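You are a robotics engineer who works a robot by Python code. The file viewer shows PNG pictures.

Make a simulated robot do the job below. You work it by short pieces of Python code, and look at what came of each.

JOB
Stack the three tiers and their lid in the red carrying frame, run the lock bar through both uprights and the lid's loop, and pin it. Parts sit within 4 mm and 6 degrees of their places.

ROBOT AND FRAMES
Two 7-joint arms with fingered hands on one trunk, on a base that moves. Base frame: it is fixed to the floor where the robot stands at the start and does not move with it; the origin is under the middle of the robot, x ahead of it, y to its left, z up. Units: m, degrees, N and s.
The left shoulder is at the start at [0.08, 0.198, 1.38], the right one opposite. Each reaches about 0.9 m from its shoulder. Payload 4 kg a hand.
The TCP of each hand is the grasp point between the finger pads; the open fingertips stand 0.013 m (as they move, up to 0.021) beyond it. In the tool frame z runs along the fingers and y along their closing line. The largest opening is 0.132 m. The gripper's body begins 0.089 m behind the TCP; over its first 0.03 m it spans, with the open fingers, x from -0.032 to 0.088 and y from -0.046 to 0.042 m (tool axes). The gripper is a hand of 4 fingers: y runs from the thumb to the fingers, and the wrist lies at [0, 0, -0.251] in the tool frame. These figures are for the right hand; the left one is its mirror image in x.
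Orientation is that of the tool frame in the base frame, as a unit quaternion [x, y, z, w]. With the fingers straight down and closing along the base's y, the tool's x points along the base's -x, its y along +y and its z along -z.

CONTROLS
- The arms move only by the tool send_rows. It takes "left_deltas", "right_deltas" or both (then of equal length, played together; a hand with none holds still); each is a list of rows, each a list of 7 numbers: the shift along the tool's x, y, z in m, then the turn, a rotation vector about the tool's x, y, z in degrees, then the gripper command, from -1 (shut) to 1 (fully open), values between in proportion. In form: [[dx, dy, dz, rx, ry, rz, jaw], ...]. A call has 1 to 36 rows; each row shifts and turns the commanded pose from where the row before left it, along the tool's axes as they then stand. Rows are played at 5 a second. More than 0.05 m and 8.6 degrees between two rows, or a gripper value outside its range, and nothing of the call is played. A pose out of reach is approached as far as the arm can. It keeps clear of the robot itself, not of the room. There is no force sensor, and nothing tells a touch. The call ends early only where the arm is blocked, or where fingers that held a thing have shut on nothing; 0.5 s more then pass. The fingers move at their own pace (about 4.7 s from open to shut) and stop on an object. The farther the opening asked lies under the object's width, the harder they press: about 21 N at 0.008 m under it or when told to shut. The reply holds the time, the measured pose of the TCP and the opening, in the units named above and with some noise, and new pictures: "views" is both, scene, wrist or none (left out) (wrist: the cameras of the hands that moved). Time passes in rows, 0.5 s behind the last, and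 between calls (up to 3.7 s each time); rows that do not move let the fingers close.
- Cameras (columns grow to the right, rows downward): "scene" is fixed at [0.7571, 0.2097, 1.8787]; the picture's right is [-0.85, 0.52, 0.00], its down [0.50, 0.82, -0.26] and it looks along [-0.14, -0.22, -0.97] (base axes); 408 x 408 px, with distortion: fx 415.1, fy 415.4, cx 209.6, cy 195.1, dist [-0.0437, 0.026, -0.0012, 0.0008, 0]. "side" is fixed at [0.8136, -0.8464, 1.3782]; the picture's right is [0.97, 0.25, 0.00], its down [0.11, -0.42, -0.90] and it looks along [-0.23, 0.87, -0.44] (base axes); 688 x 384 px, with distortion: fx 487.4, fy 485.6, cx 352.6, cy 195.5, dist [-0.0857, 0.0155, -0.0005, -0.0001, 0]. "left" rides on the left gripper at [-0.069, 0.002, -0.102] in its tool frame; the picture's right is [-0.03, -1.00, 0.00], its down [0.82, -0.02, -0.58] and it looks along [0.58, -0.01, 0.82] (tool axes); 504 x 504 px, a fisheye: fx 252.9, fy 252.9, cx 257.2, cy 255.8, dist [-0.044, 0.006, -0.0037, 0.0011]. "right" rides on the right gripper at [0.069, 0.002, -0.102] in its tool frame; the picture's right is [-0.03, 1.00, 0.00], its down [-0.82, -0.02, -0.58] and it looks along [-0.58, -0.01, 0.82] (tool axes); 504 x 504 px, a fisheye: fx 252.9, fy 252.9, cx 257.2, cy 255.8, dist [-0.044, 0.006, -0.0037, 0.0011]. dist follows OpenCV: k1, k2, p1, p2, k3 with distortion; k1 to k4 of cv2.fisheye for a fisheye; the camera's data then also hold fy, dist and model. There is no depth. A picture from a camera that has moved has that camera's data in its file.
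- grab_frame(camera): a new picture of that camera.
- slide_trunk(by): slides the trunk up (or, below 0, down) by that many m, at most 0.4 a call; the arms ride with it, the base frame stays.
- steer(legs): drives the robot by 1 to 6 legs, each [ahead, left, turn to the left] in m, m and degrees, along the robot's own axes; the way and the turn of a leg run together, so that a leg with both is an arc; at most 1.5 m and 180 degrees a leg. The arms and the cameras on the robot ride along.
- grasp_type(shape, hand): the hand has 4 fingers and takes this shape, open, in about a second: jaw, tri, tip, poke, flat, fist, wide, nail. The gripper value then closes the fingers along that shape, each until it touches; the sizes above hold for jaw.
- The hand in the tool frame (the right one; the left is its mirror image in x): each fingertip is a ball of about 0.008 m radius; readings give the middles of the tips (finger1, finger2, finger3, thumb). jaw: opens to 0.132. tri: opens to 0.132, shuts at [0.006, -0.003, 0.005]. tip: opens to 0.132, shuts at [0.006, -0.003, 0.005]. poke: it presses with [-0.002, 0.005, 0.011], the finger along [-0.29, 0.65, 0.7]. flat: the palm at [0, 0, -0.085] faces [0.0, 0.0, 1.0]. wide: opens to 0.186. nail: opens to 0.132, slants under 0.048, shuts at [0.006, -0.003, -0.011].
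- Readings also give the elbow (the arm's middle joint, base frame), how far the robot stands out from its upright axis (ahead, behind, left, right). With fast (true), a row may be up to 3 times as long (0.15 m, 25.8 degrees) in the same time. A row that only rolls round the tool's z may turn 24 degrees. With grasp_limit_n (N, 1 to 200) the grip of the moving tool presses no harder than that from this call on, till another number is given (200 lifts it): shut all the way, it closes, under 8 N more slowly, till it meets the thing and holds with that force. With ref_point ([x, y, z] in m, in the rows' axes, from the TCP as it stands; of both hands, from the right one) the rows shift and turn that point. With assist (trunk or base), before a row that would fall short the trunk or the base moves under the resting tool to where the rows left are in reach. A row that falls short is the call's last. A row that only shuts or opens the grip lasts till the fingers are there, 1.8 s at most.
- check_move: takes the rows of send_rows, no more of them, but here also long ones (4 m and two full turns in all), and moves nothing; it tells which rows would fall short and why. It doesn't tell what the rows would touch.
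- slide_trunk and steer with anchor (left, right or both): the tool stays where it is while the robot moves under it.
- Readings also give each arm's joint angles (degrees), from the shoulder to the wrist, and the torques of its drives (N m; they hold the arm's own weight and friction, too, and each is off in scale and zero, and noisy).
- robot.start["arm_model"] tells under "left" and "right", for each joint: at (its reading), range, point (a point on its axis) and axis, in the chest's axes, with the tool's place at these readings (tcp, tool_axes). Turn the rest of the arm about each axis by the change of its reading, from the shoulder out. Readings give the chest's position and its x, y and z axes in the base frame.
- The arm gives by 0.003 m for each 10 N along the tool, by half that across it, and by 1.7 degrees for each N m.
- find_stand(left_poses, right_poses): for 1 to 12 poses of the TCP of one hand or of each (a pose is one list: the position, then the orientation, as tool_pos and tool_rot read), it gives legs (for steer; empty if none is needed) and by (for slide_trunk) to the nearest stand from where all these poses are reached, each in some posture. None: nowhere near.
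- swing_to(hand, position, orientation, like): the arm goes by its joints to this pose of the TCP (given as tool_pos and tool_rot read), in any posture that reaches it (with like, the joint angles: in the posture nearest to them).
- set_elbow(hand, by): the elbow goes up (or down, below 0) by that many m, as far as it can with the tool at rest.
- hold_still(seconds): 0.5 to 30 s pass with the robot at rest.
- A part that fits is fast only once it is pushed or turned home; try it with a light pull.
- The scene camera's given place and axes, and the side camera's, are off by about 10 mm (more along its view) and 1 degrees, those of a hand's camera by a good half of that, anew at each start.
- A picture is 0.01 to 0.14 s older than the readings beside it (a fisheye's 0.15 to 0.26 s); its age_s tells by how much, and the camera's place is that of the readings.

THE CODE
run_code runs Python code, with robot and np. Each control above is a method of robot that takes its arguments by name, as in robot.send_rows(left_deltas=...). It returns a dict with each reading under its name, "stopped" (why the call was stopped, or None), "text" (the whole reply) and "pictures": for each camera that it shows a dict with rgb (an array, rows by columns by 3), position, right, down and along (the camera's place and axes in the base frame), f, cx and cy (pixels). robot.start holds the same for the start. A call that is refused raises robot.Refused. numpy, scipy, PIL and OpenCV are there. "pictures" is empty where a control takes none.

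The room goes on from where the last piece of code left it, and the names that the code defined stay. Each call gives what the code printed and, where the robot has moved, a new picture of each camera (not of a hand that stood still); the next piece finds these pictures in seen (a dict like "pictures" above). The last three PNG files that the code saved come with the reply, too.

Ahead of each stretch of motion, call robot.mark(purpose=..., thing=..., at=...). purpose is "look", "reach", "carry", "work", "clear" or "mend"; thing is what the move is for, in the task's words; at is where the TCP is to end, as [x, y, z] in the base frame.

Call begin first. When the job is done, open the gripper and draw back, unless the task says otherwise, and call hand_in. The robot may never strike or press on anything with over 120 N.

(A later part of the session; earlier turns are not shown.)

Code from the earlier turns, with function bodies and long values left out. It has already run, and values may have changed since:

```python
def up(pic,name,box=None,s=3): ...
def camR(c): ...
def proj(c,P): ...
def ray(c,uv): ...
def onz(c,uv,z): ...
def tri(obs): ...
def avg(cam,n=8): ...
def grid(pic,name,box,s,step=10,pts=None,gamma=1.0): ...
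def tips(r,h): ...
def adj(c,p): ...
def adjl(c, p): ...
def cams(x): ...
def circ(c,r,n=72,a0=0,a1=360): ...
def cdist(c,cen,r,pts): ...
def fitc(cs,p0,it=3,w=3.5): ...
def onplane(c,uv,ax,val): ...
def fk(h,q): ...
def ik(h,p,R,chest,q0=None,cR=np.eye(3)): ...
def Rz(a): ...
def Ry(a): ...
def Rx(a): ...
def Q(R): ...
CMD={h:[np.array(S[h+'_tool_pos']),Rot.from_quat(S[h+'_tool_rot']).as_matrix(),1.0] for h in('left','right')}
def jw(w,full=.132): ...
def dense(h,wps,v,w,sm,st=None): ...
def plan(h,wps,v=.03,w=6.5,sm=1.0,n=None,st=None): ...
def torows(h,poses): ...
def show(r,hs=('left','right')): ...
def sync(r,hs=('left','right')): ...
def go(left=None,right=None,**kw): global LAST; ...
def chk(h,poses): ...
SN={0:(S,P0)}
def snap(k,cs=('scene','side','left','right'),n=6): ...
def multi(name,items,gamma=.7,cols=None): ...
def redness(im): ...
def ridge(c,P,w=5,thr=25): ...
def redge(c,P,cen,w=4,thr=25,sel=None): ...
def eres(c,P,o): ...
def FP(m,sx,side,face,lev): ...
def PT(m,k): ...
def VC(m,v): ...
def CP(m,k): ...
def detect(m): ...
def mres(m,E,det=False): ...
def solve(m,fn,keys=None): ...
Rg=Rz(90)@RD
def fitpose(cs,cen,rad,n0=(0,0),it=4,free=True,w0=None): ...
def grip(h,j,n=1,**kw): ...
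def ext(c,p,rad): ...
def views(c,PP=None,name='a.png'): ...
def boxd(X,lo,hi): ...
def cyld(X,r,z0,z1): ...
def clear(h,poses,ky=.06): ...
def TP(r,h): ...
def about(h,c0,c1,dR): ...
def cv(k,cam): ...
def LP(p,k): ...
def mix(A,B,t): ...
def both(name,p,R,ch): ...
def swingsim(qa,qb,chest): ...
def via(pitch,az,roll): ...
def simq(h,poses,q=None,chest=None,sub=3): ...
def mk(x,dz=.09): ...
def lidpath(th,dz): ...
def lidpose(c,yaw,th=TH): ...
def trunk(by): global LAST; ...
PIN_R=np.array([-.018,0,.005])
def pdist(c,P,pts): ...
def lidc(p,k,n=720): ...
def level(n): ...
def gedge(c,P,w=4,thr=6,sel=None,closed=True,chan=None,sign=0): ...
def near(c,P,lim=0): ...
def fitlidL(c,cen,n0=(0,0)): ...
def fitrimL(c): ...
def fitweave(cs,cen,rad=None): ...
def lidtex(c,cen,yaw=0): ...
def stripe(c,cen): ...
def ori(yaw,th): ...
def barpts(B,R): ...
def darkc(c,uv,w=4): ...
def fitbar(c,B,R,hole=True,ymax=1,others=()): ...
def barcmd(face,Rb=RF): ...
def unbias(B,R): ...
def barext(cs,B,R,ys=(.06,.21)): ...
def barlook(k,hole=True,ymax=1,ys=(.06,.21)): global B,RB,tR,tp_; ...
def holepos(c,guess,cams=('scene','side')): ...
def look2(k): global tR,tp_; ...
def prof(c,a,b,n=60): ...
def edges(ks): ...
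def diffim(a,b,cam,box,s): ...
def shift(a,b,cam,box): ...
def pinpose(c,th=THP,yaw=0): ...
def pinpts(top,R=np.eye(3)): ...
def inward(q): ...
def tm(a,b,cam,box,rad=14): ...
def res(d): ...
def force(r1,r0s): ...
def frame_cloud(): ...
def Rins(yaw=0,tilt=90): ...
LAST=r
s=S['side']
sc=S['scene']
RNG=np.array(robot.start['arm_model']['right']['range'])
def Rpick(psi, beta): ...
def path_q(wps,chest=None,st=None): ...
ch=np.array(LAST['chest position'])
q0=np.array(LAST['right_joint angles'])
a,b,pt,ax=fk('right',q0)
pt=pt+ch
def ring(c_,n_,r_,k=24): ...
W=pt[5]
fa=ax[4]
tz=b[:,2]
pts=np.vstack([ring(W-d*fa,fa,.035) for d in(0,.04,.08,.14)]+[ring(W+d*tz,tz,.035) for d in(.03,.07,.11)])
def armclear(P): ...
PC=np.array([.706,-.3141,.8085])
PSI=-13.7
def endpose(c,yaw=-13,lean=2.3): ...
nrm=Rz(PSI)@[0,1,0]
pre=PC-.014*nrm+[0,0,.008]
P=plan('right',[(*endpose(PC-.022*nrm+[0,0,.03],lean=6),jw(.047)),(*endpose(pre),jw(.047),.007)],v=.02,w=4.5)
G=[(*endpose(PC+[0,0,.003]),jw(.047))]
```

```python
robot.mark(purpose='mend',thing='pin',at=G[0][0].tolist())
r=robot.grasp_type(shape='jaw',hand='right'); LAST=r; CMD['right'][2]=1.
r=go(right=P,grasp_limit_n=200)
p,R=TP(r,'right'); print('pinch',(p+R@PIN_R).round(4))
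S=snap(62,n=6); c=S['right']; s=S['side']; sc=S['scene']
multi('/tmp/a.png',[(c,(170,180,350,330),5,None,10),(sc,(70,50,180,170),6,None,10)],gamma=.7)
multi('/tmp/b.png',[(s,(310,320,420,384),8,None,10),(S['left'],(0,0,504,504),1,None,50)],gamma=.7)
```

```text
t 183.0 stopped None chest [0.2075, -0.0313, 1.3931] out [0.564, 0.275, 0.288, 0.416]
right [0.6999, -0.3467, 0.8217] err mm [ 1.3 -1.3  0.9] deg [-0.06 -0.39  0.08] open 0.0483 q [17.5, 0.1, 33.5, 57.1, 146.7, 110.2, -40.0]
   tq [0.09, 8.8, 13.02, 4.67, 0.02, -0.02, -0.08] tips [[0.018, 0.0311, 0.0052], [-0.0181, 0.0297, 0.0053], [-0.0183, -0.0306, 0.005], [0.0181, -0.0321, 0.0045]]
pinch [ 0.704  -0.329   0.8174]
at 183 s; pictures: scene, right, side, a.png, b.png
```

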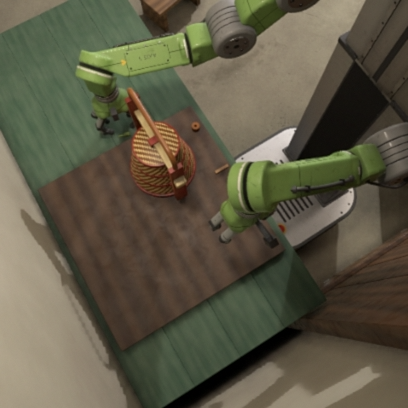

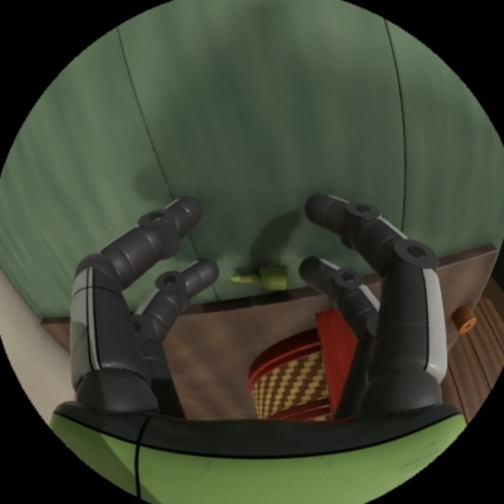

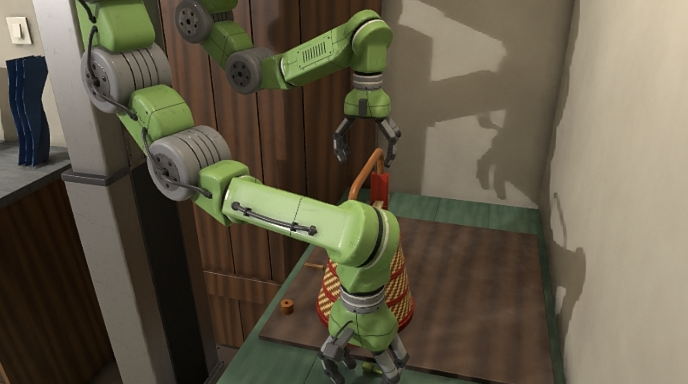

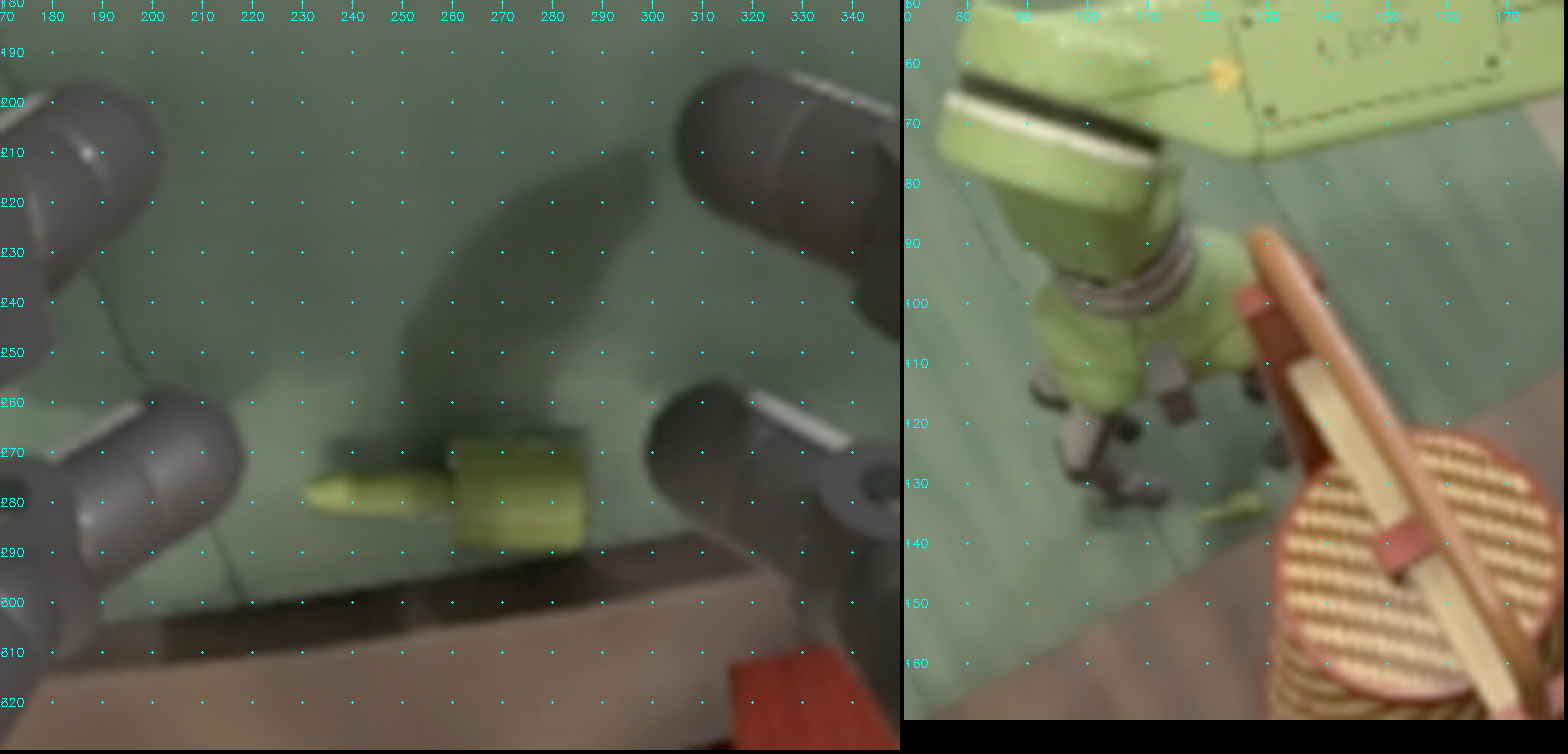

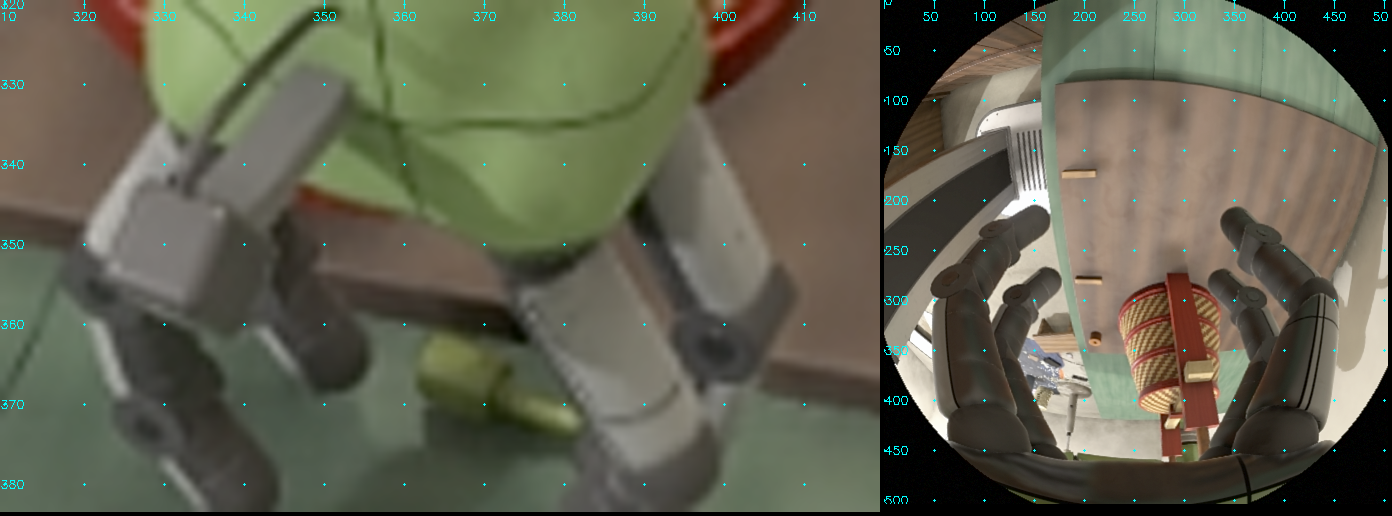

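```python
E=onz(c,[(286.5,278.8),(230.3,278.3)],.8085); print(E.round(4),E.mean(0).round(4),np.linalg.norm(E[0]-E[1]))
pin_=p+R@PIN_R
print('balls px',proj(c,[p+R@[-.018,.0305,.005],p+R@[-.018,-.0305,.005]]).round(1),'cam rel',((c['position']-p)@R).round(4))
print('ball -x',tri([(c,(312,270.5)),(s,(350.3,363.3)),(sc,(132.5,124.5))]))
print('ball +x',tri([(c,(204.7,271)),(sc,(110.7,131.7))]))
fc=onz(sc,[(127.5,75.5),(150,73)],1.07); print('forearm edge',fc.round(3))
F=frame_cloud(); print('gap now',[np.linalg.norm(F-x,axis=1).min().round(3) for x in fc],'after',[np.linalg.norm(F-(x+.015*nrm-[0,0,.006]),axis=1).min().round(3) for x in fc])
```

```text
[[ 0.6894 -0.3094  0.8085]
 [ 0.7225 -0.3183  0.8085]] [ 0.706  -0.3138  0.8085] 0.03423401866896778
balls px [[310.8 267.8]
 [200.1 270.2]] cam rel [ 0.0665  0.0025 -0.1024]
ball -x (array([ 0.6727, -0.3214,  0.8187]), [array([ 2.2, -0.4]), array([ 0.1, -0. ]), array([-0.3,  0.2])])
ball +x (array([ 0.7324, -0.3347,  0.8175]), [array([-1.8,  0. ]), array([ 0.4, -0. ])])
forearm edge [[ 0.645 -0.304  1.07 ]
 [ 0.6   -0.283  1.07 ]]
gap now [np.float64(0.028), np.float64(0.054)] after [np.float64(0.013), np.float64(0.049)]
at 183 s; pictures: none, as the robot has not moved
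```

```python
P=plan('right',[(*endpose([.7060,-.3140,.8105]),jw(.043))],v=.006)
r=go(right=P)
p,R=TP(r,'right'); print('pinch',(p+R@PIN_R).round(4)); print(force(r,[SN[62][0]]))
S=snap(63,cs=('scene','side','right'),n=6); c=S['right']; s=S['side']; sc=S['scene']
multi('/tmp/a.png',[(c,(190,240,330,310),8,None,10),(s,(335,335,405,384),12,None,5)],gamma=.7,cols=1)
```

```text
t 184.3 stopped None chest [0.2074, -0.0313, 1.3931] out [0.567, 0.275, 0.288, 0.403]
right [0.7027, -0.3335, 0.8168] err mm [ 0.8 -1.8  2. ] deg [-0.06 -0.39  0.08] open 0.0442 q [15.6, 0.6, 32.5, 56.8, 147.3, 109.0, -37.6]
   tq [-0.16, 9.38, 12.46, 4.31, 0.0, -0.01, -0.05] tips [[0.0177, 0.0294, 0.0048], [-0.0181, 0.029, 0.0049], [-0.0175, -0.0289, 0.0048], [0.0181, -0.0291, 0.0053]]
pinch [ 0.7068 -0.3158  0.8125]
(array([ 2.7,  0.1, -3.1]), array([ 0.03,  0.41, -0.3 , -0.17, -0.14,  0.39, -0.02]))
at 184 s; pictures: scene, right, side, a.png
```

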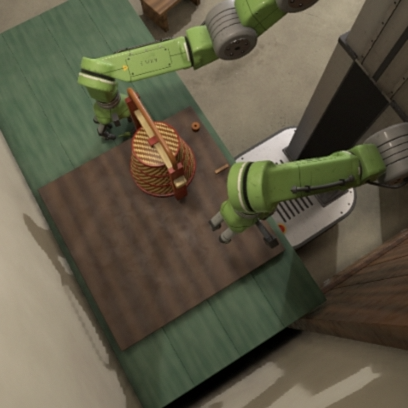

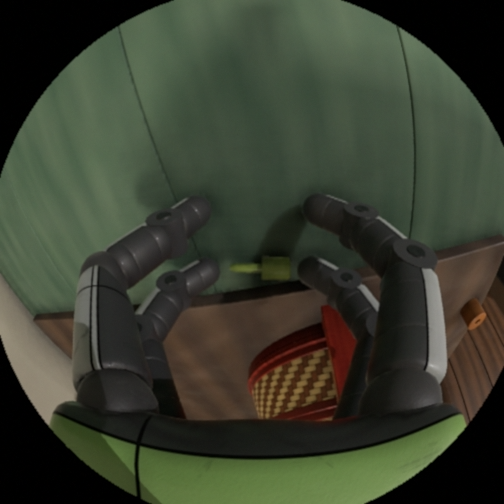

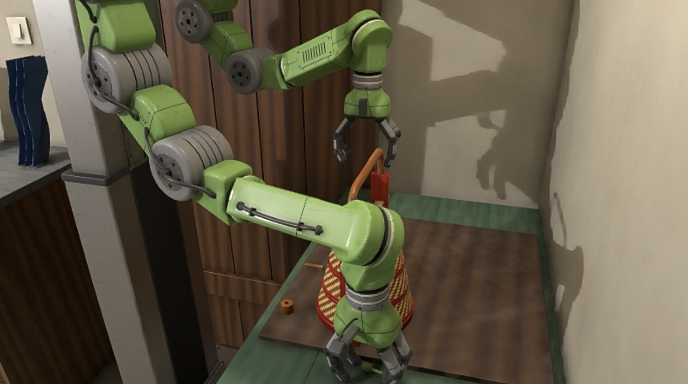

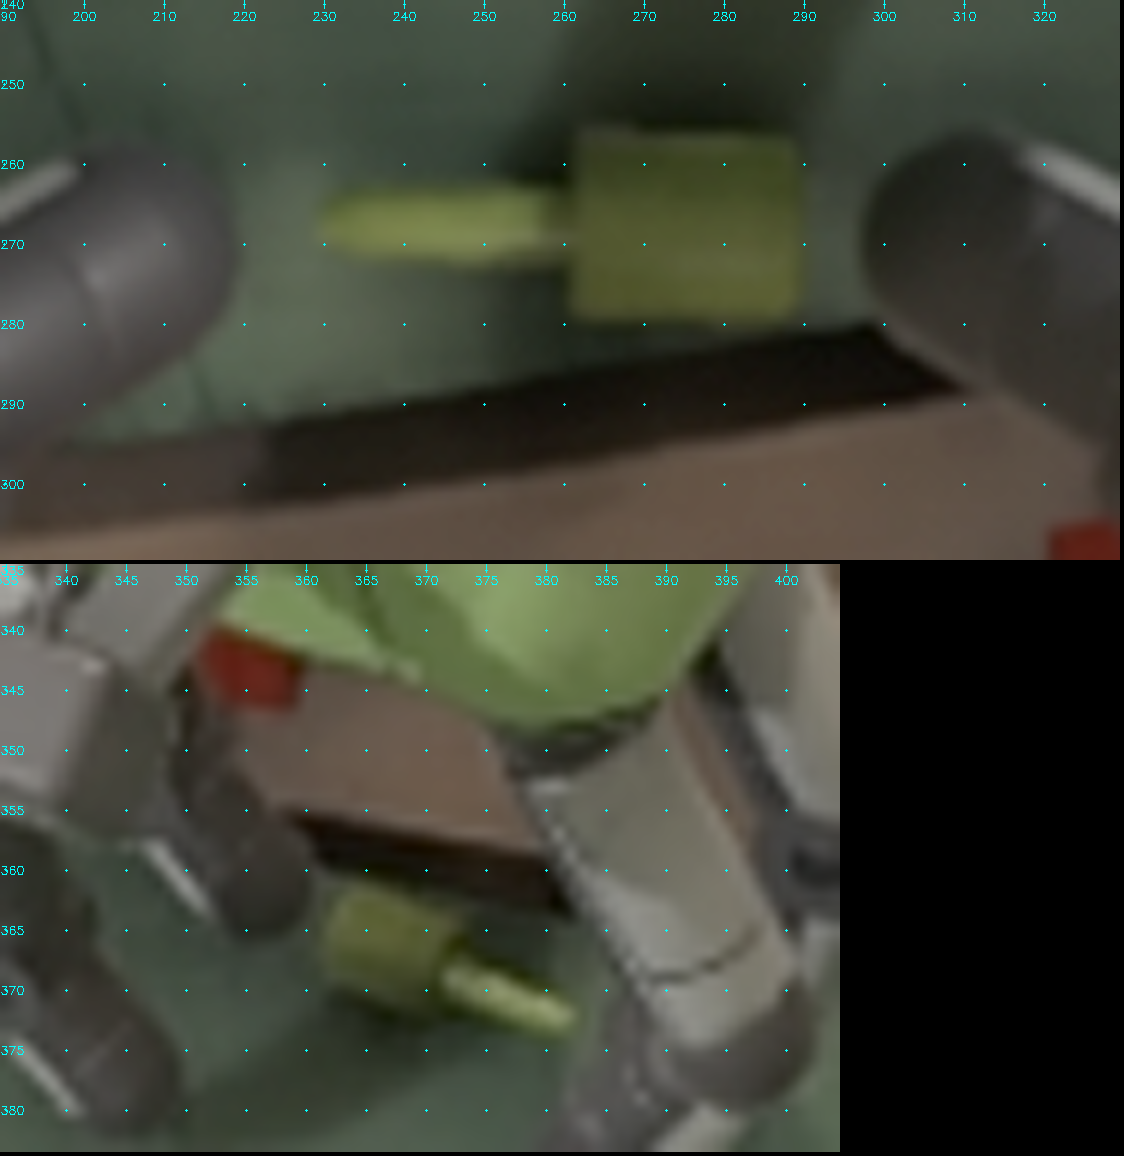

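```python
je=jw(.029)
r=grip('right',je,2,grasp_limit_n=4)
S=snap(64,cs=('side','right'),n=4); c=S['right']; s=S['side']
multi('/tmp/a.png',[(c,(190,240,330,310),8,None,10),(s,(335,335,405,384),12,None,5)],gamma=.7,cols=1)
```

```text
t 185.6 stopped None chest [0.2075, -0.0313, 1.3931] out [0.563, 0.275, 0.288, 0.403]
right [0.7027, -0.3336, 0.8168] err mm [ 0.8 -1.9  2. ] deg [-0.06 -0.39  0.08] open 0.0278 q [15.6, 0.6, 32.5, 56.8, 147.3, 109.0, -37.6]
   tq [-0.14, 9.0, 12.81, 4.55, -0.01, -0.01, -0.08] tips [[0.0175, 0.0226, 0.0051], [-0.0182, 0.0217, 0.0048], [-0.0184, -0.0215, 0.0048], [0.0172, -0.0222, 0.0053]]
at 186 s; pictures: scene, right, side, a.png
```

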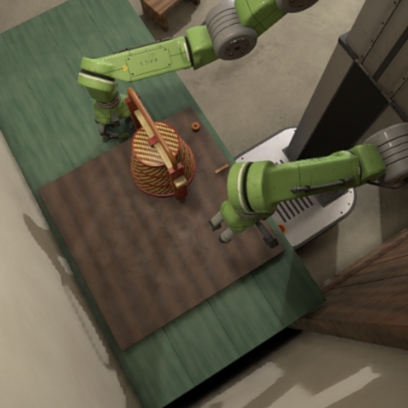

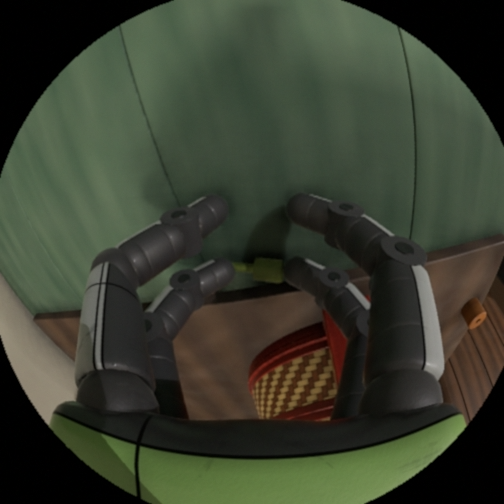

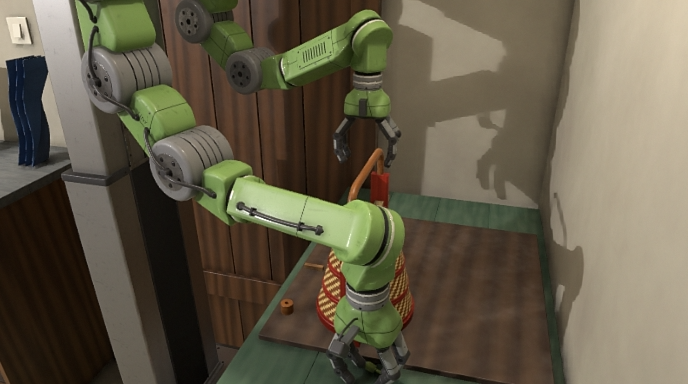

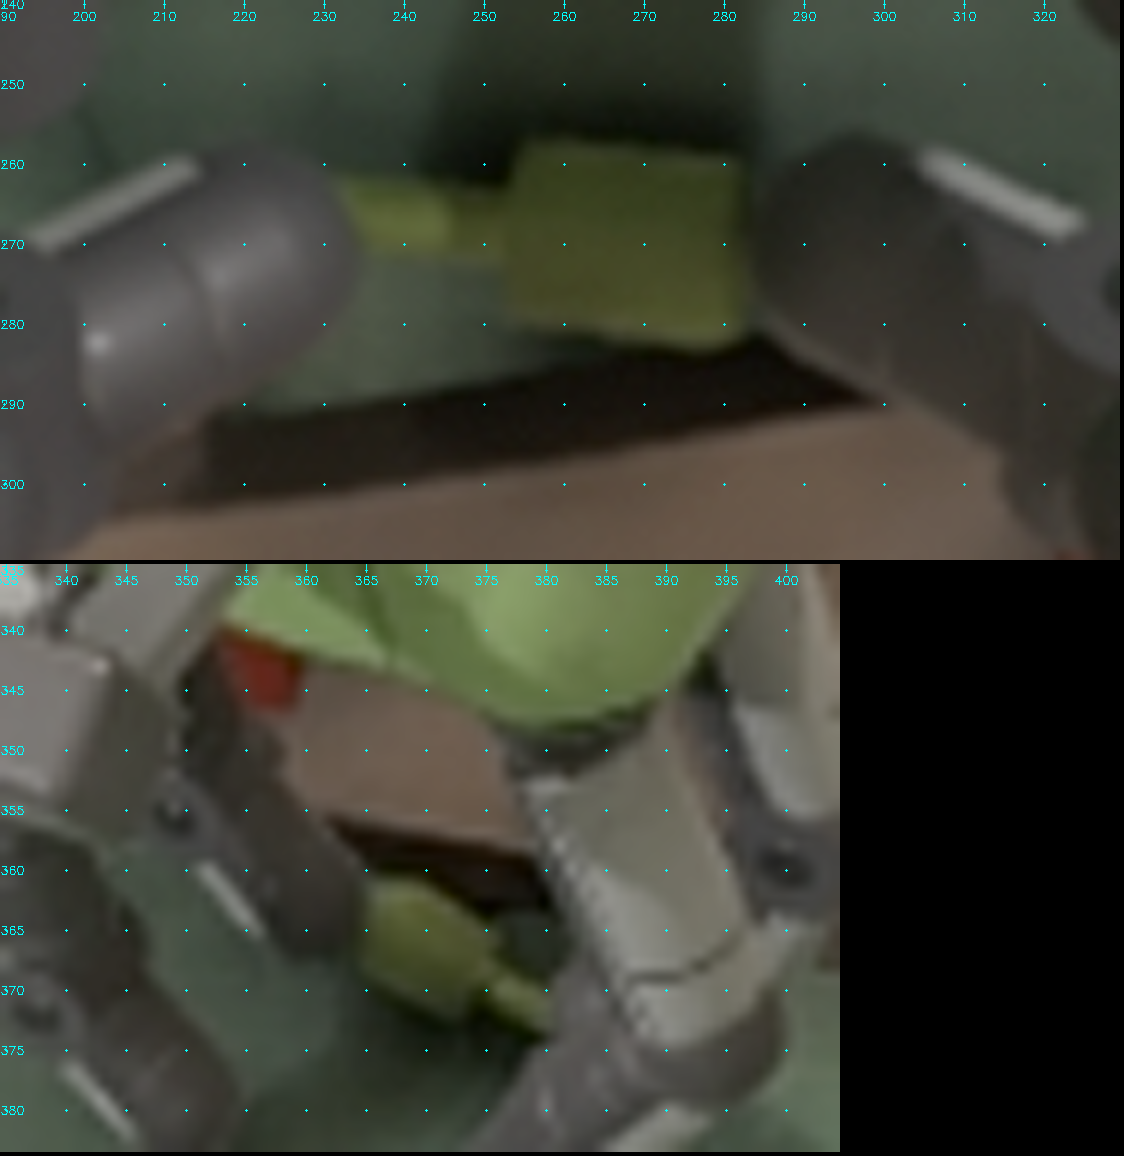

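```python
jo=jw(.045)
r=go(right=[(*endpose([.7060,-.3140,.8105]),jo),(*endpose([.7070,-.3140,.8100],lean=2.1),jo),(*endpose([.7085,-.3140,.8085],lean=1.9),jo),(*endpose([.7092,-.3140,.8072],lean=1.8),jo)],grasp_limit_n=200)
p,R=TP(r,'right'); print('pinch',(p+R@PIN_R).round(4)); print(force(r,[SN[k][0] for k in(62,63,64)]))
S=snap(65,cs=('scene','side','right'),n=6); c=S['right']; s=S['side']; sc=S['scene']
multi('/tmp/a.png',[(c,(190,240,330,310),8,None,10),(s,(335,335,405,384),12,None,5)],gamma=.7,cols=1)
```

```text
t 187.3 stopped None chest [0.206, -0.0305, 1.3938] out [0.57, 0.275, 0.288, 0.402]
right [0.7067, -0.3337, 0.8146] err mm [ 1.6 -2.   3. ] deg [-0.32  0.08 -0.07] open 0.0441 q [15.2, 1.9, 31.8, 55.6, 146.7, 108.6, -37.0]
   tq [-0.72, 8.47, 10.91, 3.46, 0.21, -0.14, -0.06] tips [[0.0183, 0.0326, 0.0053], [-0.0176, 0.0303, 0.0051], [-0.0183, -0.0302, 0.0056], [0.0182, -0.0295, 0.0056]]
pinch [ 0.7108 -0.316   0.8101]
(array([ 3.8,  0.8, -6.8]), array([ 0.04,  0.36, -0.37,  0.  , -0.09,  0.32, -0.05]))
at 187 s; pictures: scene, right, side, a.png
```

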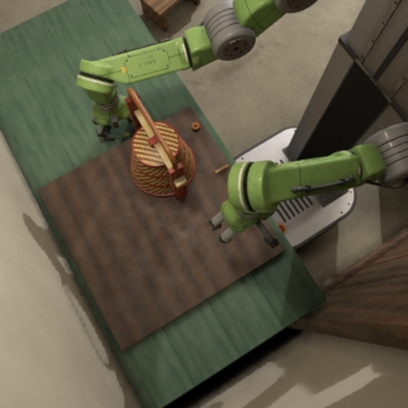

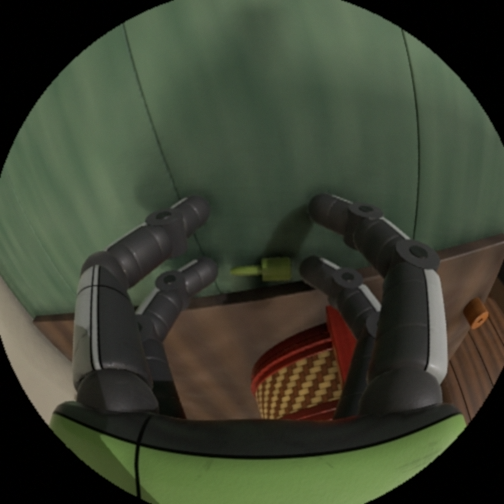

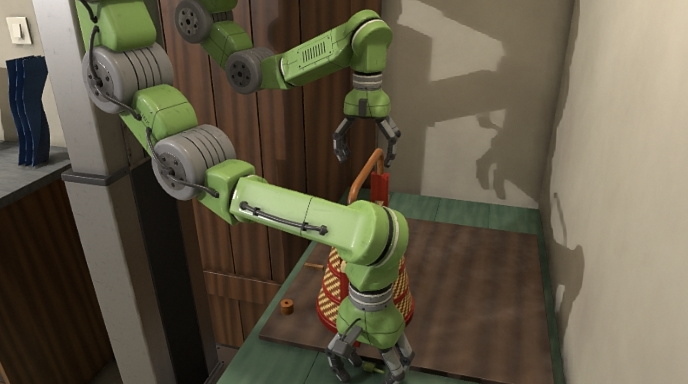

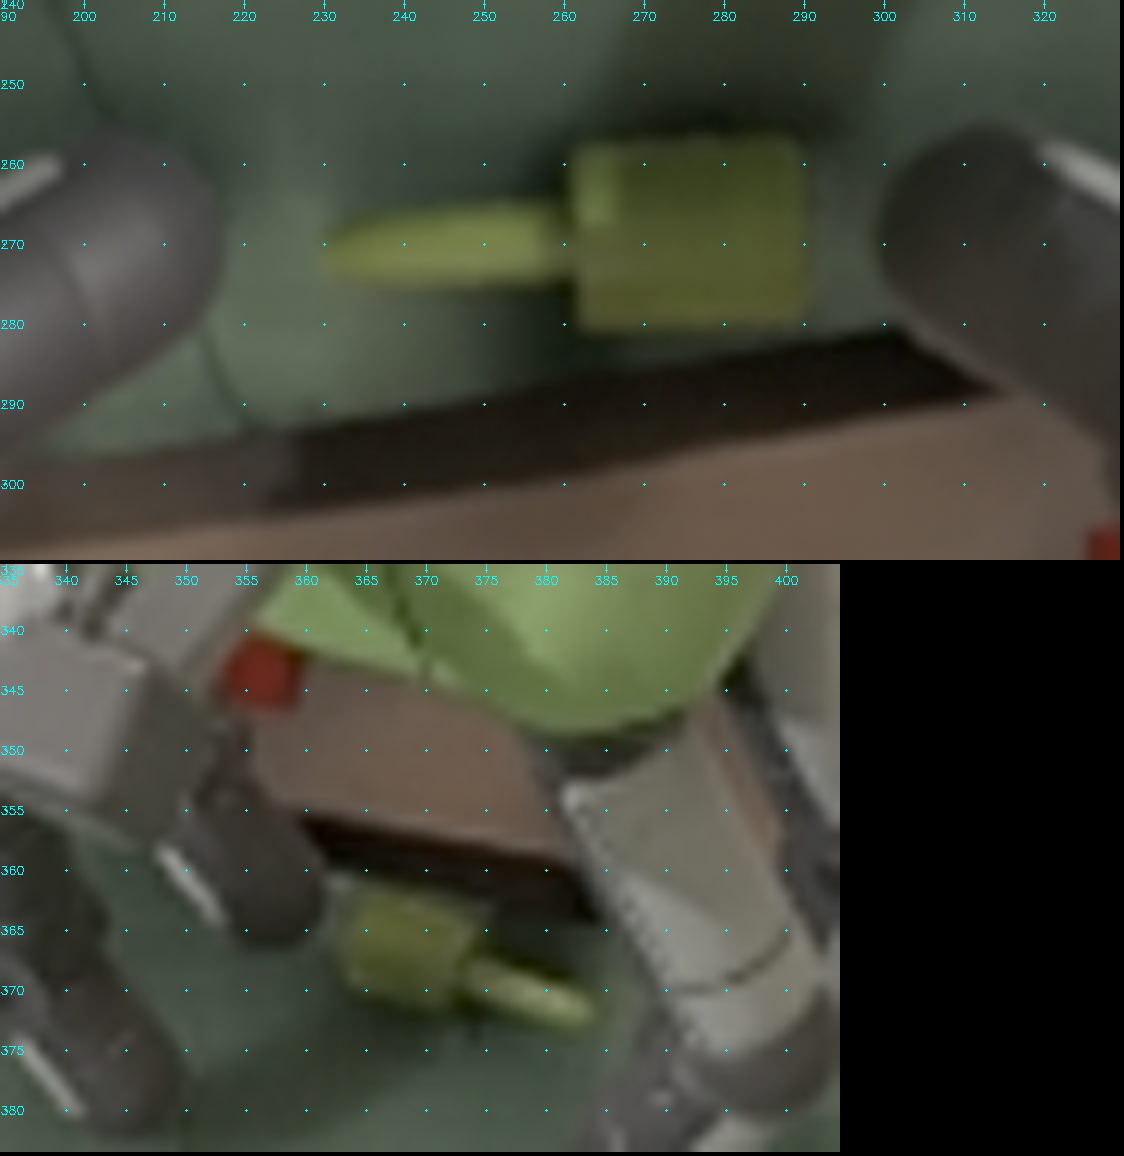

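```python
print('forearm shift px',tm(62,65,'scene',(105,55,150,78),12))
d=tm(62,65,'scene',(105,55,150,78),12)[0]
fc=onz(sc,np.array([127.5,75.5])+d,1.063)[0]; gap=np.linalg.norm(frame_cloud()-fc,axis=1).min(); print('gap',gap.round(4))
if gap>.0095:
    r=go(right=[(*endpose([.7087,-.3133,.8090],yaw=-12,lean=1.8),jo),(*endpose([.7082,-.3120,.8092],yaw=-10.7,lean=1.8),jo),(*endpose([.7082,-.3117,.8088],yaw=-10.5,lean=1.8),jw(.040))])
    p,R=TP(r,'right'); print('pinch',(p+R@PIN_R).round(4)); print(force(r,[SN[k][0] for k in(62,63,64)]))
    S=snap(66,cs=('scene','side','right'),n=6); c=S['right']; s=S['side']; sc=S['scene']
multi('/tmp/a.png',[(c,(190,240,330,310),8,None,10),(sc,(95,60,165,110),12,None,5)],gamma=.7,cols=1)
```

```text
forearm shift px (array([-0.1667,  7.5   ]), 0.955)
gap 0.0146
t 188.4 stopped None chest [0.2075, -0.0306, 1.3936] out [0.567, 0.275, 0.288, 0.4]
right [0.7065, -0.332, 0.8128] err mm [ 1.6 -2.5 -0.4] deg [-0.16  0.18 -0.05] open 0.0332 q [14.8, 1.6, 32.0, 55.7, 146.8, 108.5, -39.1]
   tq [0.32, 9.09, 12.09, 4.23, 0.02, -0.09, -0.07] tips [[0.0178, 0.0197, 0.0024], [-0.018, 0.0225, 0.0044], [-0.0185, -0.0226, 0.0037], [0.0179, -0.022, 0.0038]]
pinch [ 0.7098 -0.3142  0.8083]
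(array([ 1. , -0.7, -2.1]), array([ 0.17,  0.24, -0.27,  0.01,  0.18,  0.21, -0.02]))
at 189 s; pictures: scene, right, side, a.png
```

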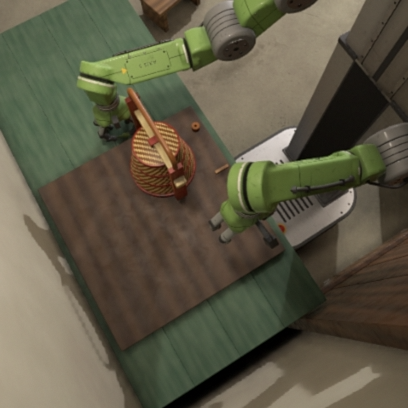

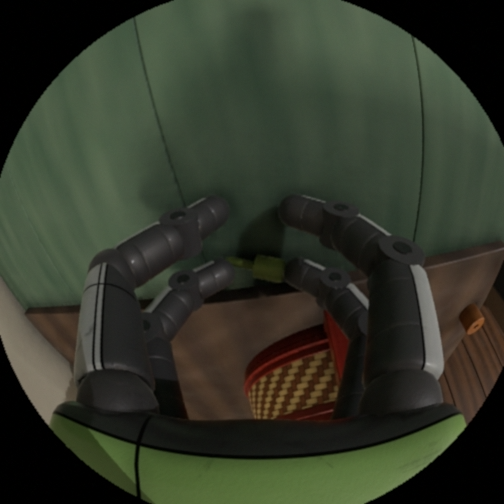

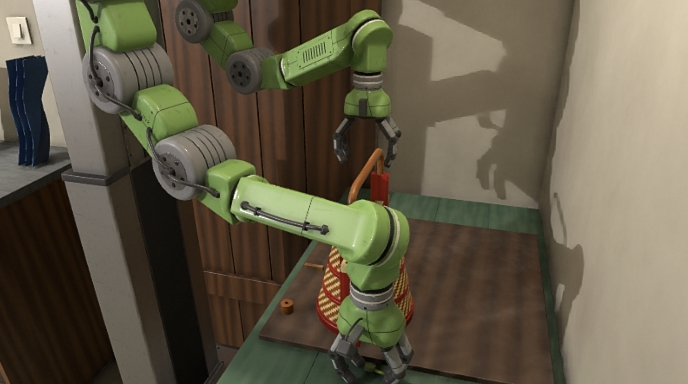

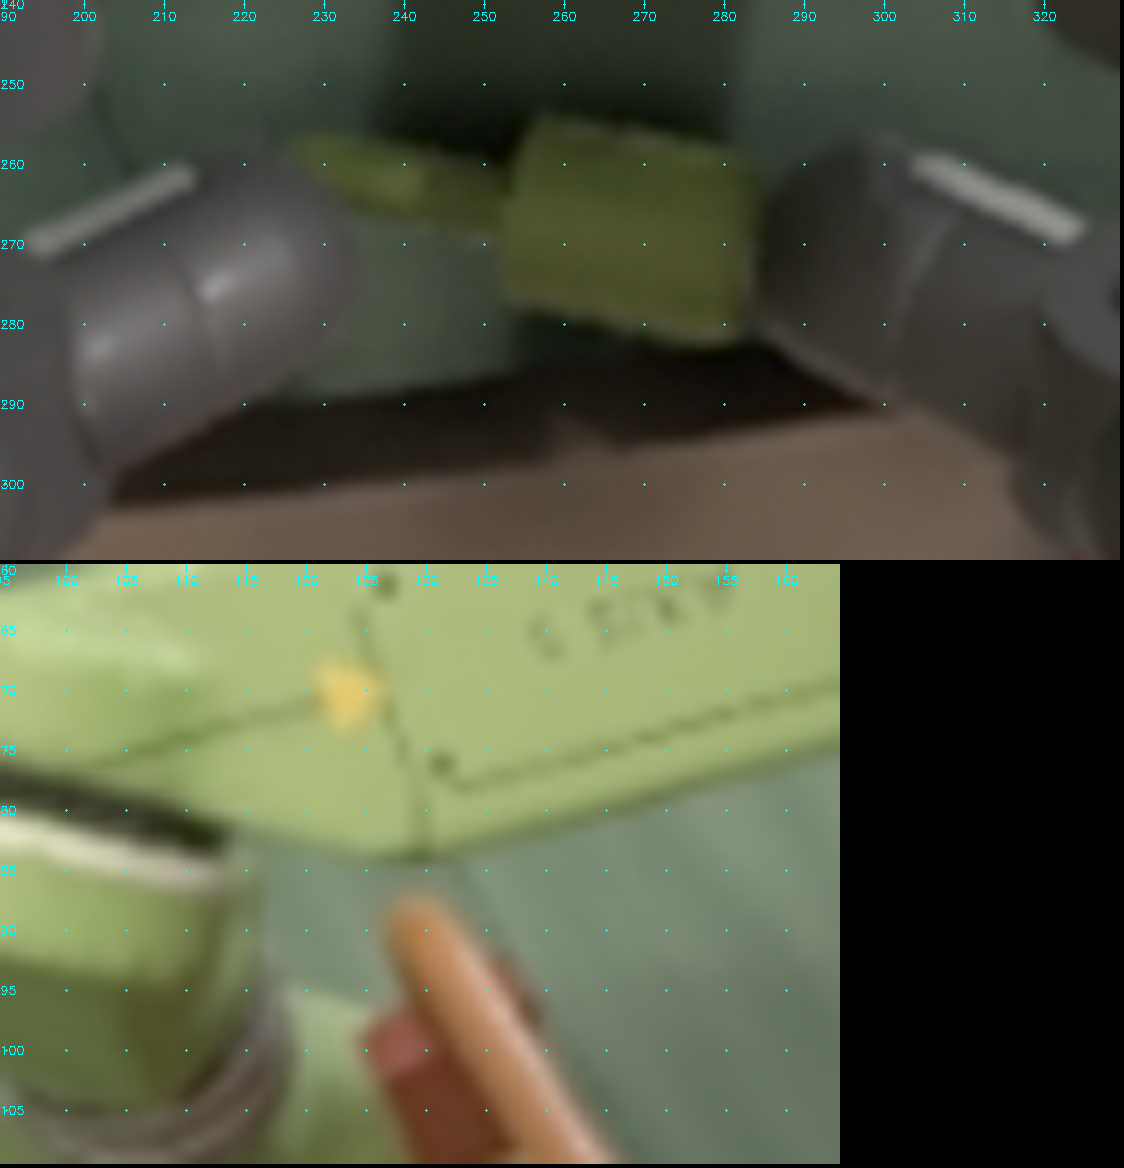

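```python
import linecache
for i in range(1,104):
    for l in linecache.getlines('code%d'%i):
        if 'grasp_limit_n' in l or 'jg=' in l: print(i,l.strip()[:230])
S=snap(67,cs=('scene','side','right'),n=10); c=S['right']; s=S['side']; sc=S['scene']
multi('/tmp/a.png',[(c,(190,185,330,310),7,None,10),(s,(345,345,400,384),14,None,5)],gamma=.55,cols=2)
```

```text
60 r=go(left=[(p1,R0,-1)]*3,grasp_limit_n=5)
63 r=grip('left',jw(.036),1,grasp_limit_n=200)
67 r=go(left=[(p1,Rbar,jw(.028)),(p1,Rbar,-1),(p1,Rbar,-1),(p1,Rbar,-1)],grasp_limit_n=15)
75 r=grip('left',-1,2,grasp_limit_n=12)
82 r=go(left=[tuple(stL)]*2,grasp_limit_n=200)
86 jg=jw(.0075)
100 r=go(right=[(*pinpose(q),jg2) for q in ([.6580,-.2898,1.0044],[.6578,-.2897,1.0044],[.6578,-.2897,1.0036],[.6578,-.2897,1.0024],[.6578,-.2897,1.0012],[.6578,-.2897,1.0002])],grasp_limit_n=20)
at 189 s; pictures: a.png
```

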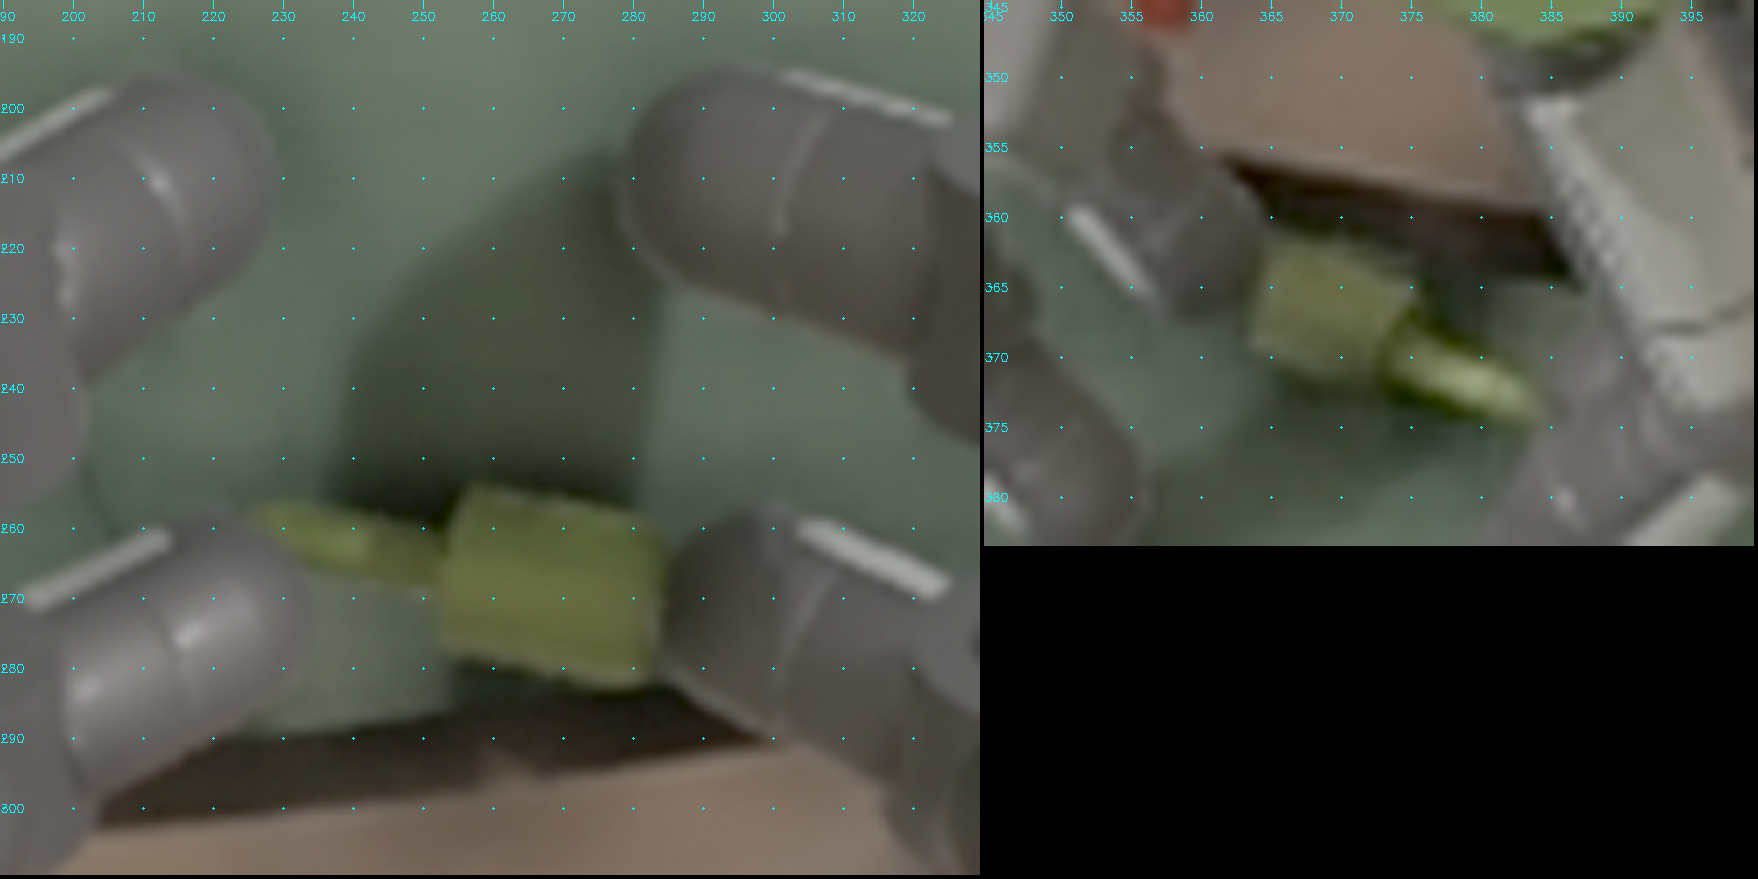

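```python
jd=jw(.015)
r=go(right=[(*endpose([.7082,-.3119,.8105],yaw=-10.5,lean=1.8),jw(.040)),(*endpose([.7085,-.3122,.8113],yaw=-10.5,lean=1.7),jw(.040)),(*endpose([.7088,-.3124,.8113],yaw=-10.5,lean=1.6),jd),(*endpose([.7088,-.3124,.8113],yaw=-10.5,lean=1.6),jd),(*endpose([.7088,-.3124,.8113],yaw=-10.5,lean=1.6),jd)],grasp_limit_n=3)
p,R=TP(r,'right'); print('pinch',(p+R@PIN_R).round(4))
S=snap(68,cs=('scene','side','right'),n=6); c=S['right']; s=S['side']; sc=S['scene']
multi('/tmp/a.png',[(c,(190,185,330,310),7,None,10),(s,(345,345,400,384),14,None,5)],gamma=.55,cols=2)
```

```text
t 190.0 stopped None chest [0.2072, -0.0307, 1.3936] out [0.562, 0.275, 0.288, 0.401]
right [0.7065, -0.3316, 0.8161] err mm [ 1.  -1.4  0.3] deg [ 0.04  0.14 -0.05] open 0.0211 q [14.9, 1.5, 32.3, 55.8, 146.6, 108.9, -39.3]
   tq [-0.12, 9.25, 12.63, 4.46, -0.04, -0.05, -0.05] tips [[0.0177, 0.0147, 0.0038], [-0.0178, 0.0159, 0.004], [-0.0174, -0.0155, 0.004], [0.0177, -0.017, 0.0044]]
pinch [ 0.7098 -0.3138  0.8116]
at 191 s; pictures: scene, right, side, a.png
```

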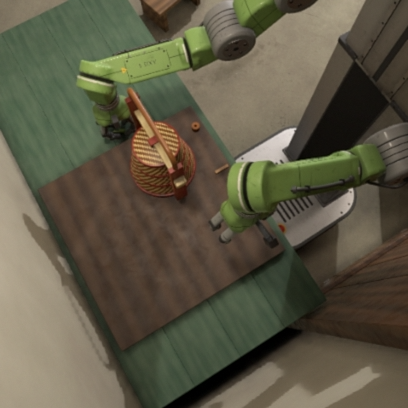

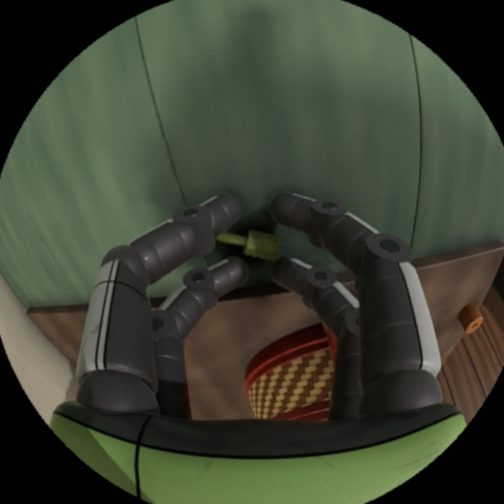

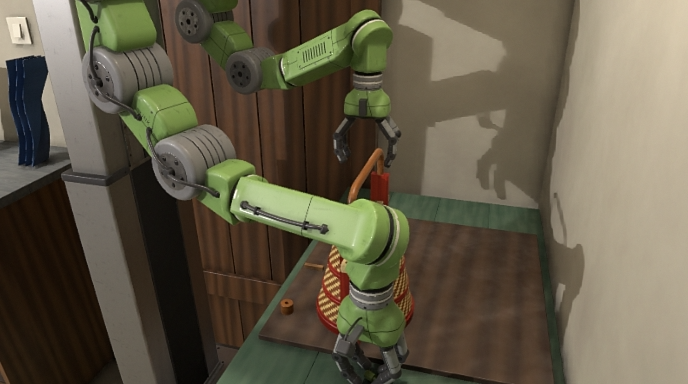

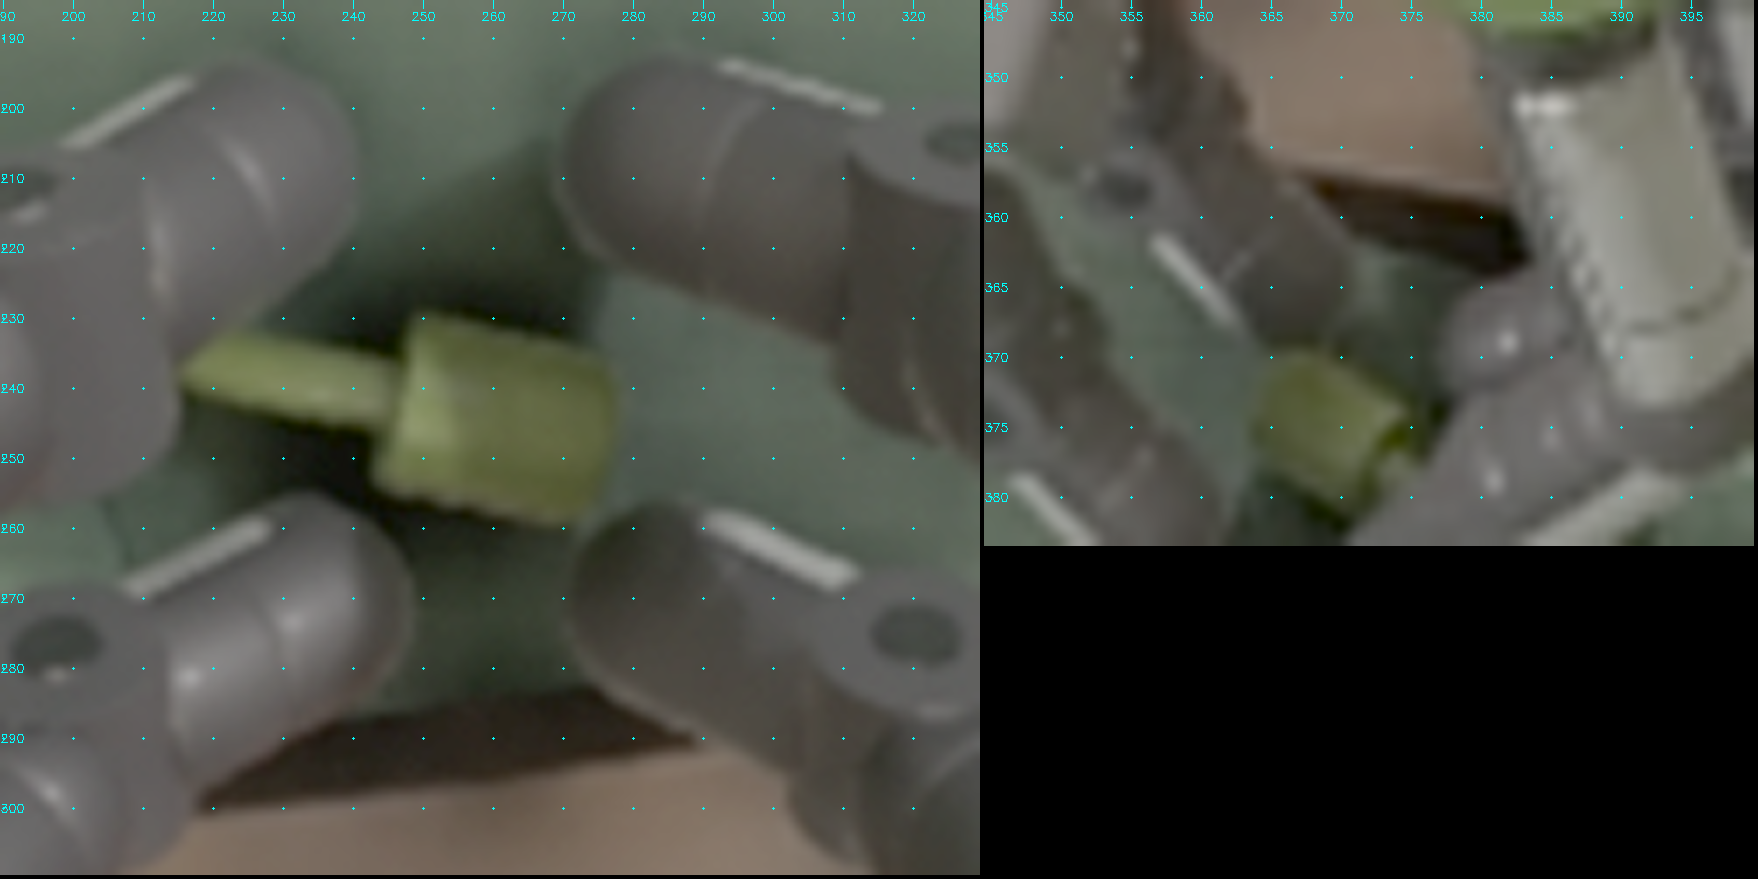

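```python
jc=jw(.009)
x=np.array([.7088,-.3124,.8113]); wps=[]
for k in range(1,13):
    yw=-10.5-33*(k/12)**1.5; ym=-10.5-33*((k-.5)/12)**1.5
    x=x+.0098*(Rz(ym+2)@[0,-1,0]); x[2]=.8113-.0008*min(1,k/3)
    wps.append((*endpose(x,yaw=yw,lean=1.6-1.3*min(1,k/3)),jc))
P=[(CMD['right'][0],CMD['right'][1],jc)]+plan('right',wps,v=.009,sm=1.5)
print(len(P),x.round(4)); clear('right',P,ky=.055); armclear(P); q=simq('right',P); print(q[-1].round(),inward(q).max())
t=robot.check_move(right_deltas=torows('right',P))['text']; print(t)
if 'every row is in reach' in t:
    robot.mark(purpose='mend',thing='pin',at=P[-1][0].tolist())
    r=go(right=P)
    p,R=TP(r,'right'); print('pinch',(p+R@PIN_R).round(4))
    S=snap(69,cs=('scene','side','right'),n=6); c=S['right']; s=S['side']; sc=S['scene']
    multi('/tmp/a.png',[(c,(190,185,330,310),7,None,10)],gamma=.55,cols=2)
```

```text
18 [ 0.666  -0.4201  0.8105]
clear mm {'fingers': (17.0, 0), 'tips': (20.0, 0), 'palm': (14.0, 0), 'box': (32.0, 0), 'cam': (47.0, 0), 'neck': (13.0, 0), 'wrist': (12.0, 2), 'arm2d': (-23.0, 0)}
arm mm {'forearm': 4.0, 'wrist': 24.0, 'link6': 13.0, 'neck': 19.0} [0 0 0 0]
[ 29.  -1.  32.  59. 145. 110. -21.] 0.001
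every row is in reach
right fingertips at the last pose, as now bent (base frame): [[0.632, -0.438, 0.811], [0.656, -0.412, 0.811], [0.677, -0.432, 0.811], [0.653, -0.458, 0.811]]
t 195.2 stopped None chest [0.2075, -0.0307, 1.3947] out [0.507, 0.275, 0.288, 0.48]
right [0.6537, -0.4347, 0.8153] err mm [ 0.1 -1.5 -0.1] deg [-0.25 -0.3   0.02] open 0.0089 q [29.5, -1.0, 31.9, 59.8, 144.8, 109.7, -21.5]
   tq [-0.4, 9.07, 12.36, 4.37, -0.14, -0.01, -0.07] tips [[0.0178, 0.0117, 0.0049], [-0.0178, 0.0134, 0.006], [-0.0178, -0.0123, 0.0056], [0.0186, -0.0121, 0.0051]]
pinch [ 0.6661 -0.4216  0.8104]
at 195 s; pictures: scene, right, side, a.png
```

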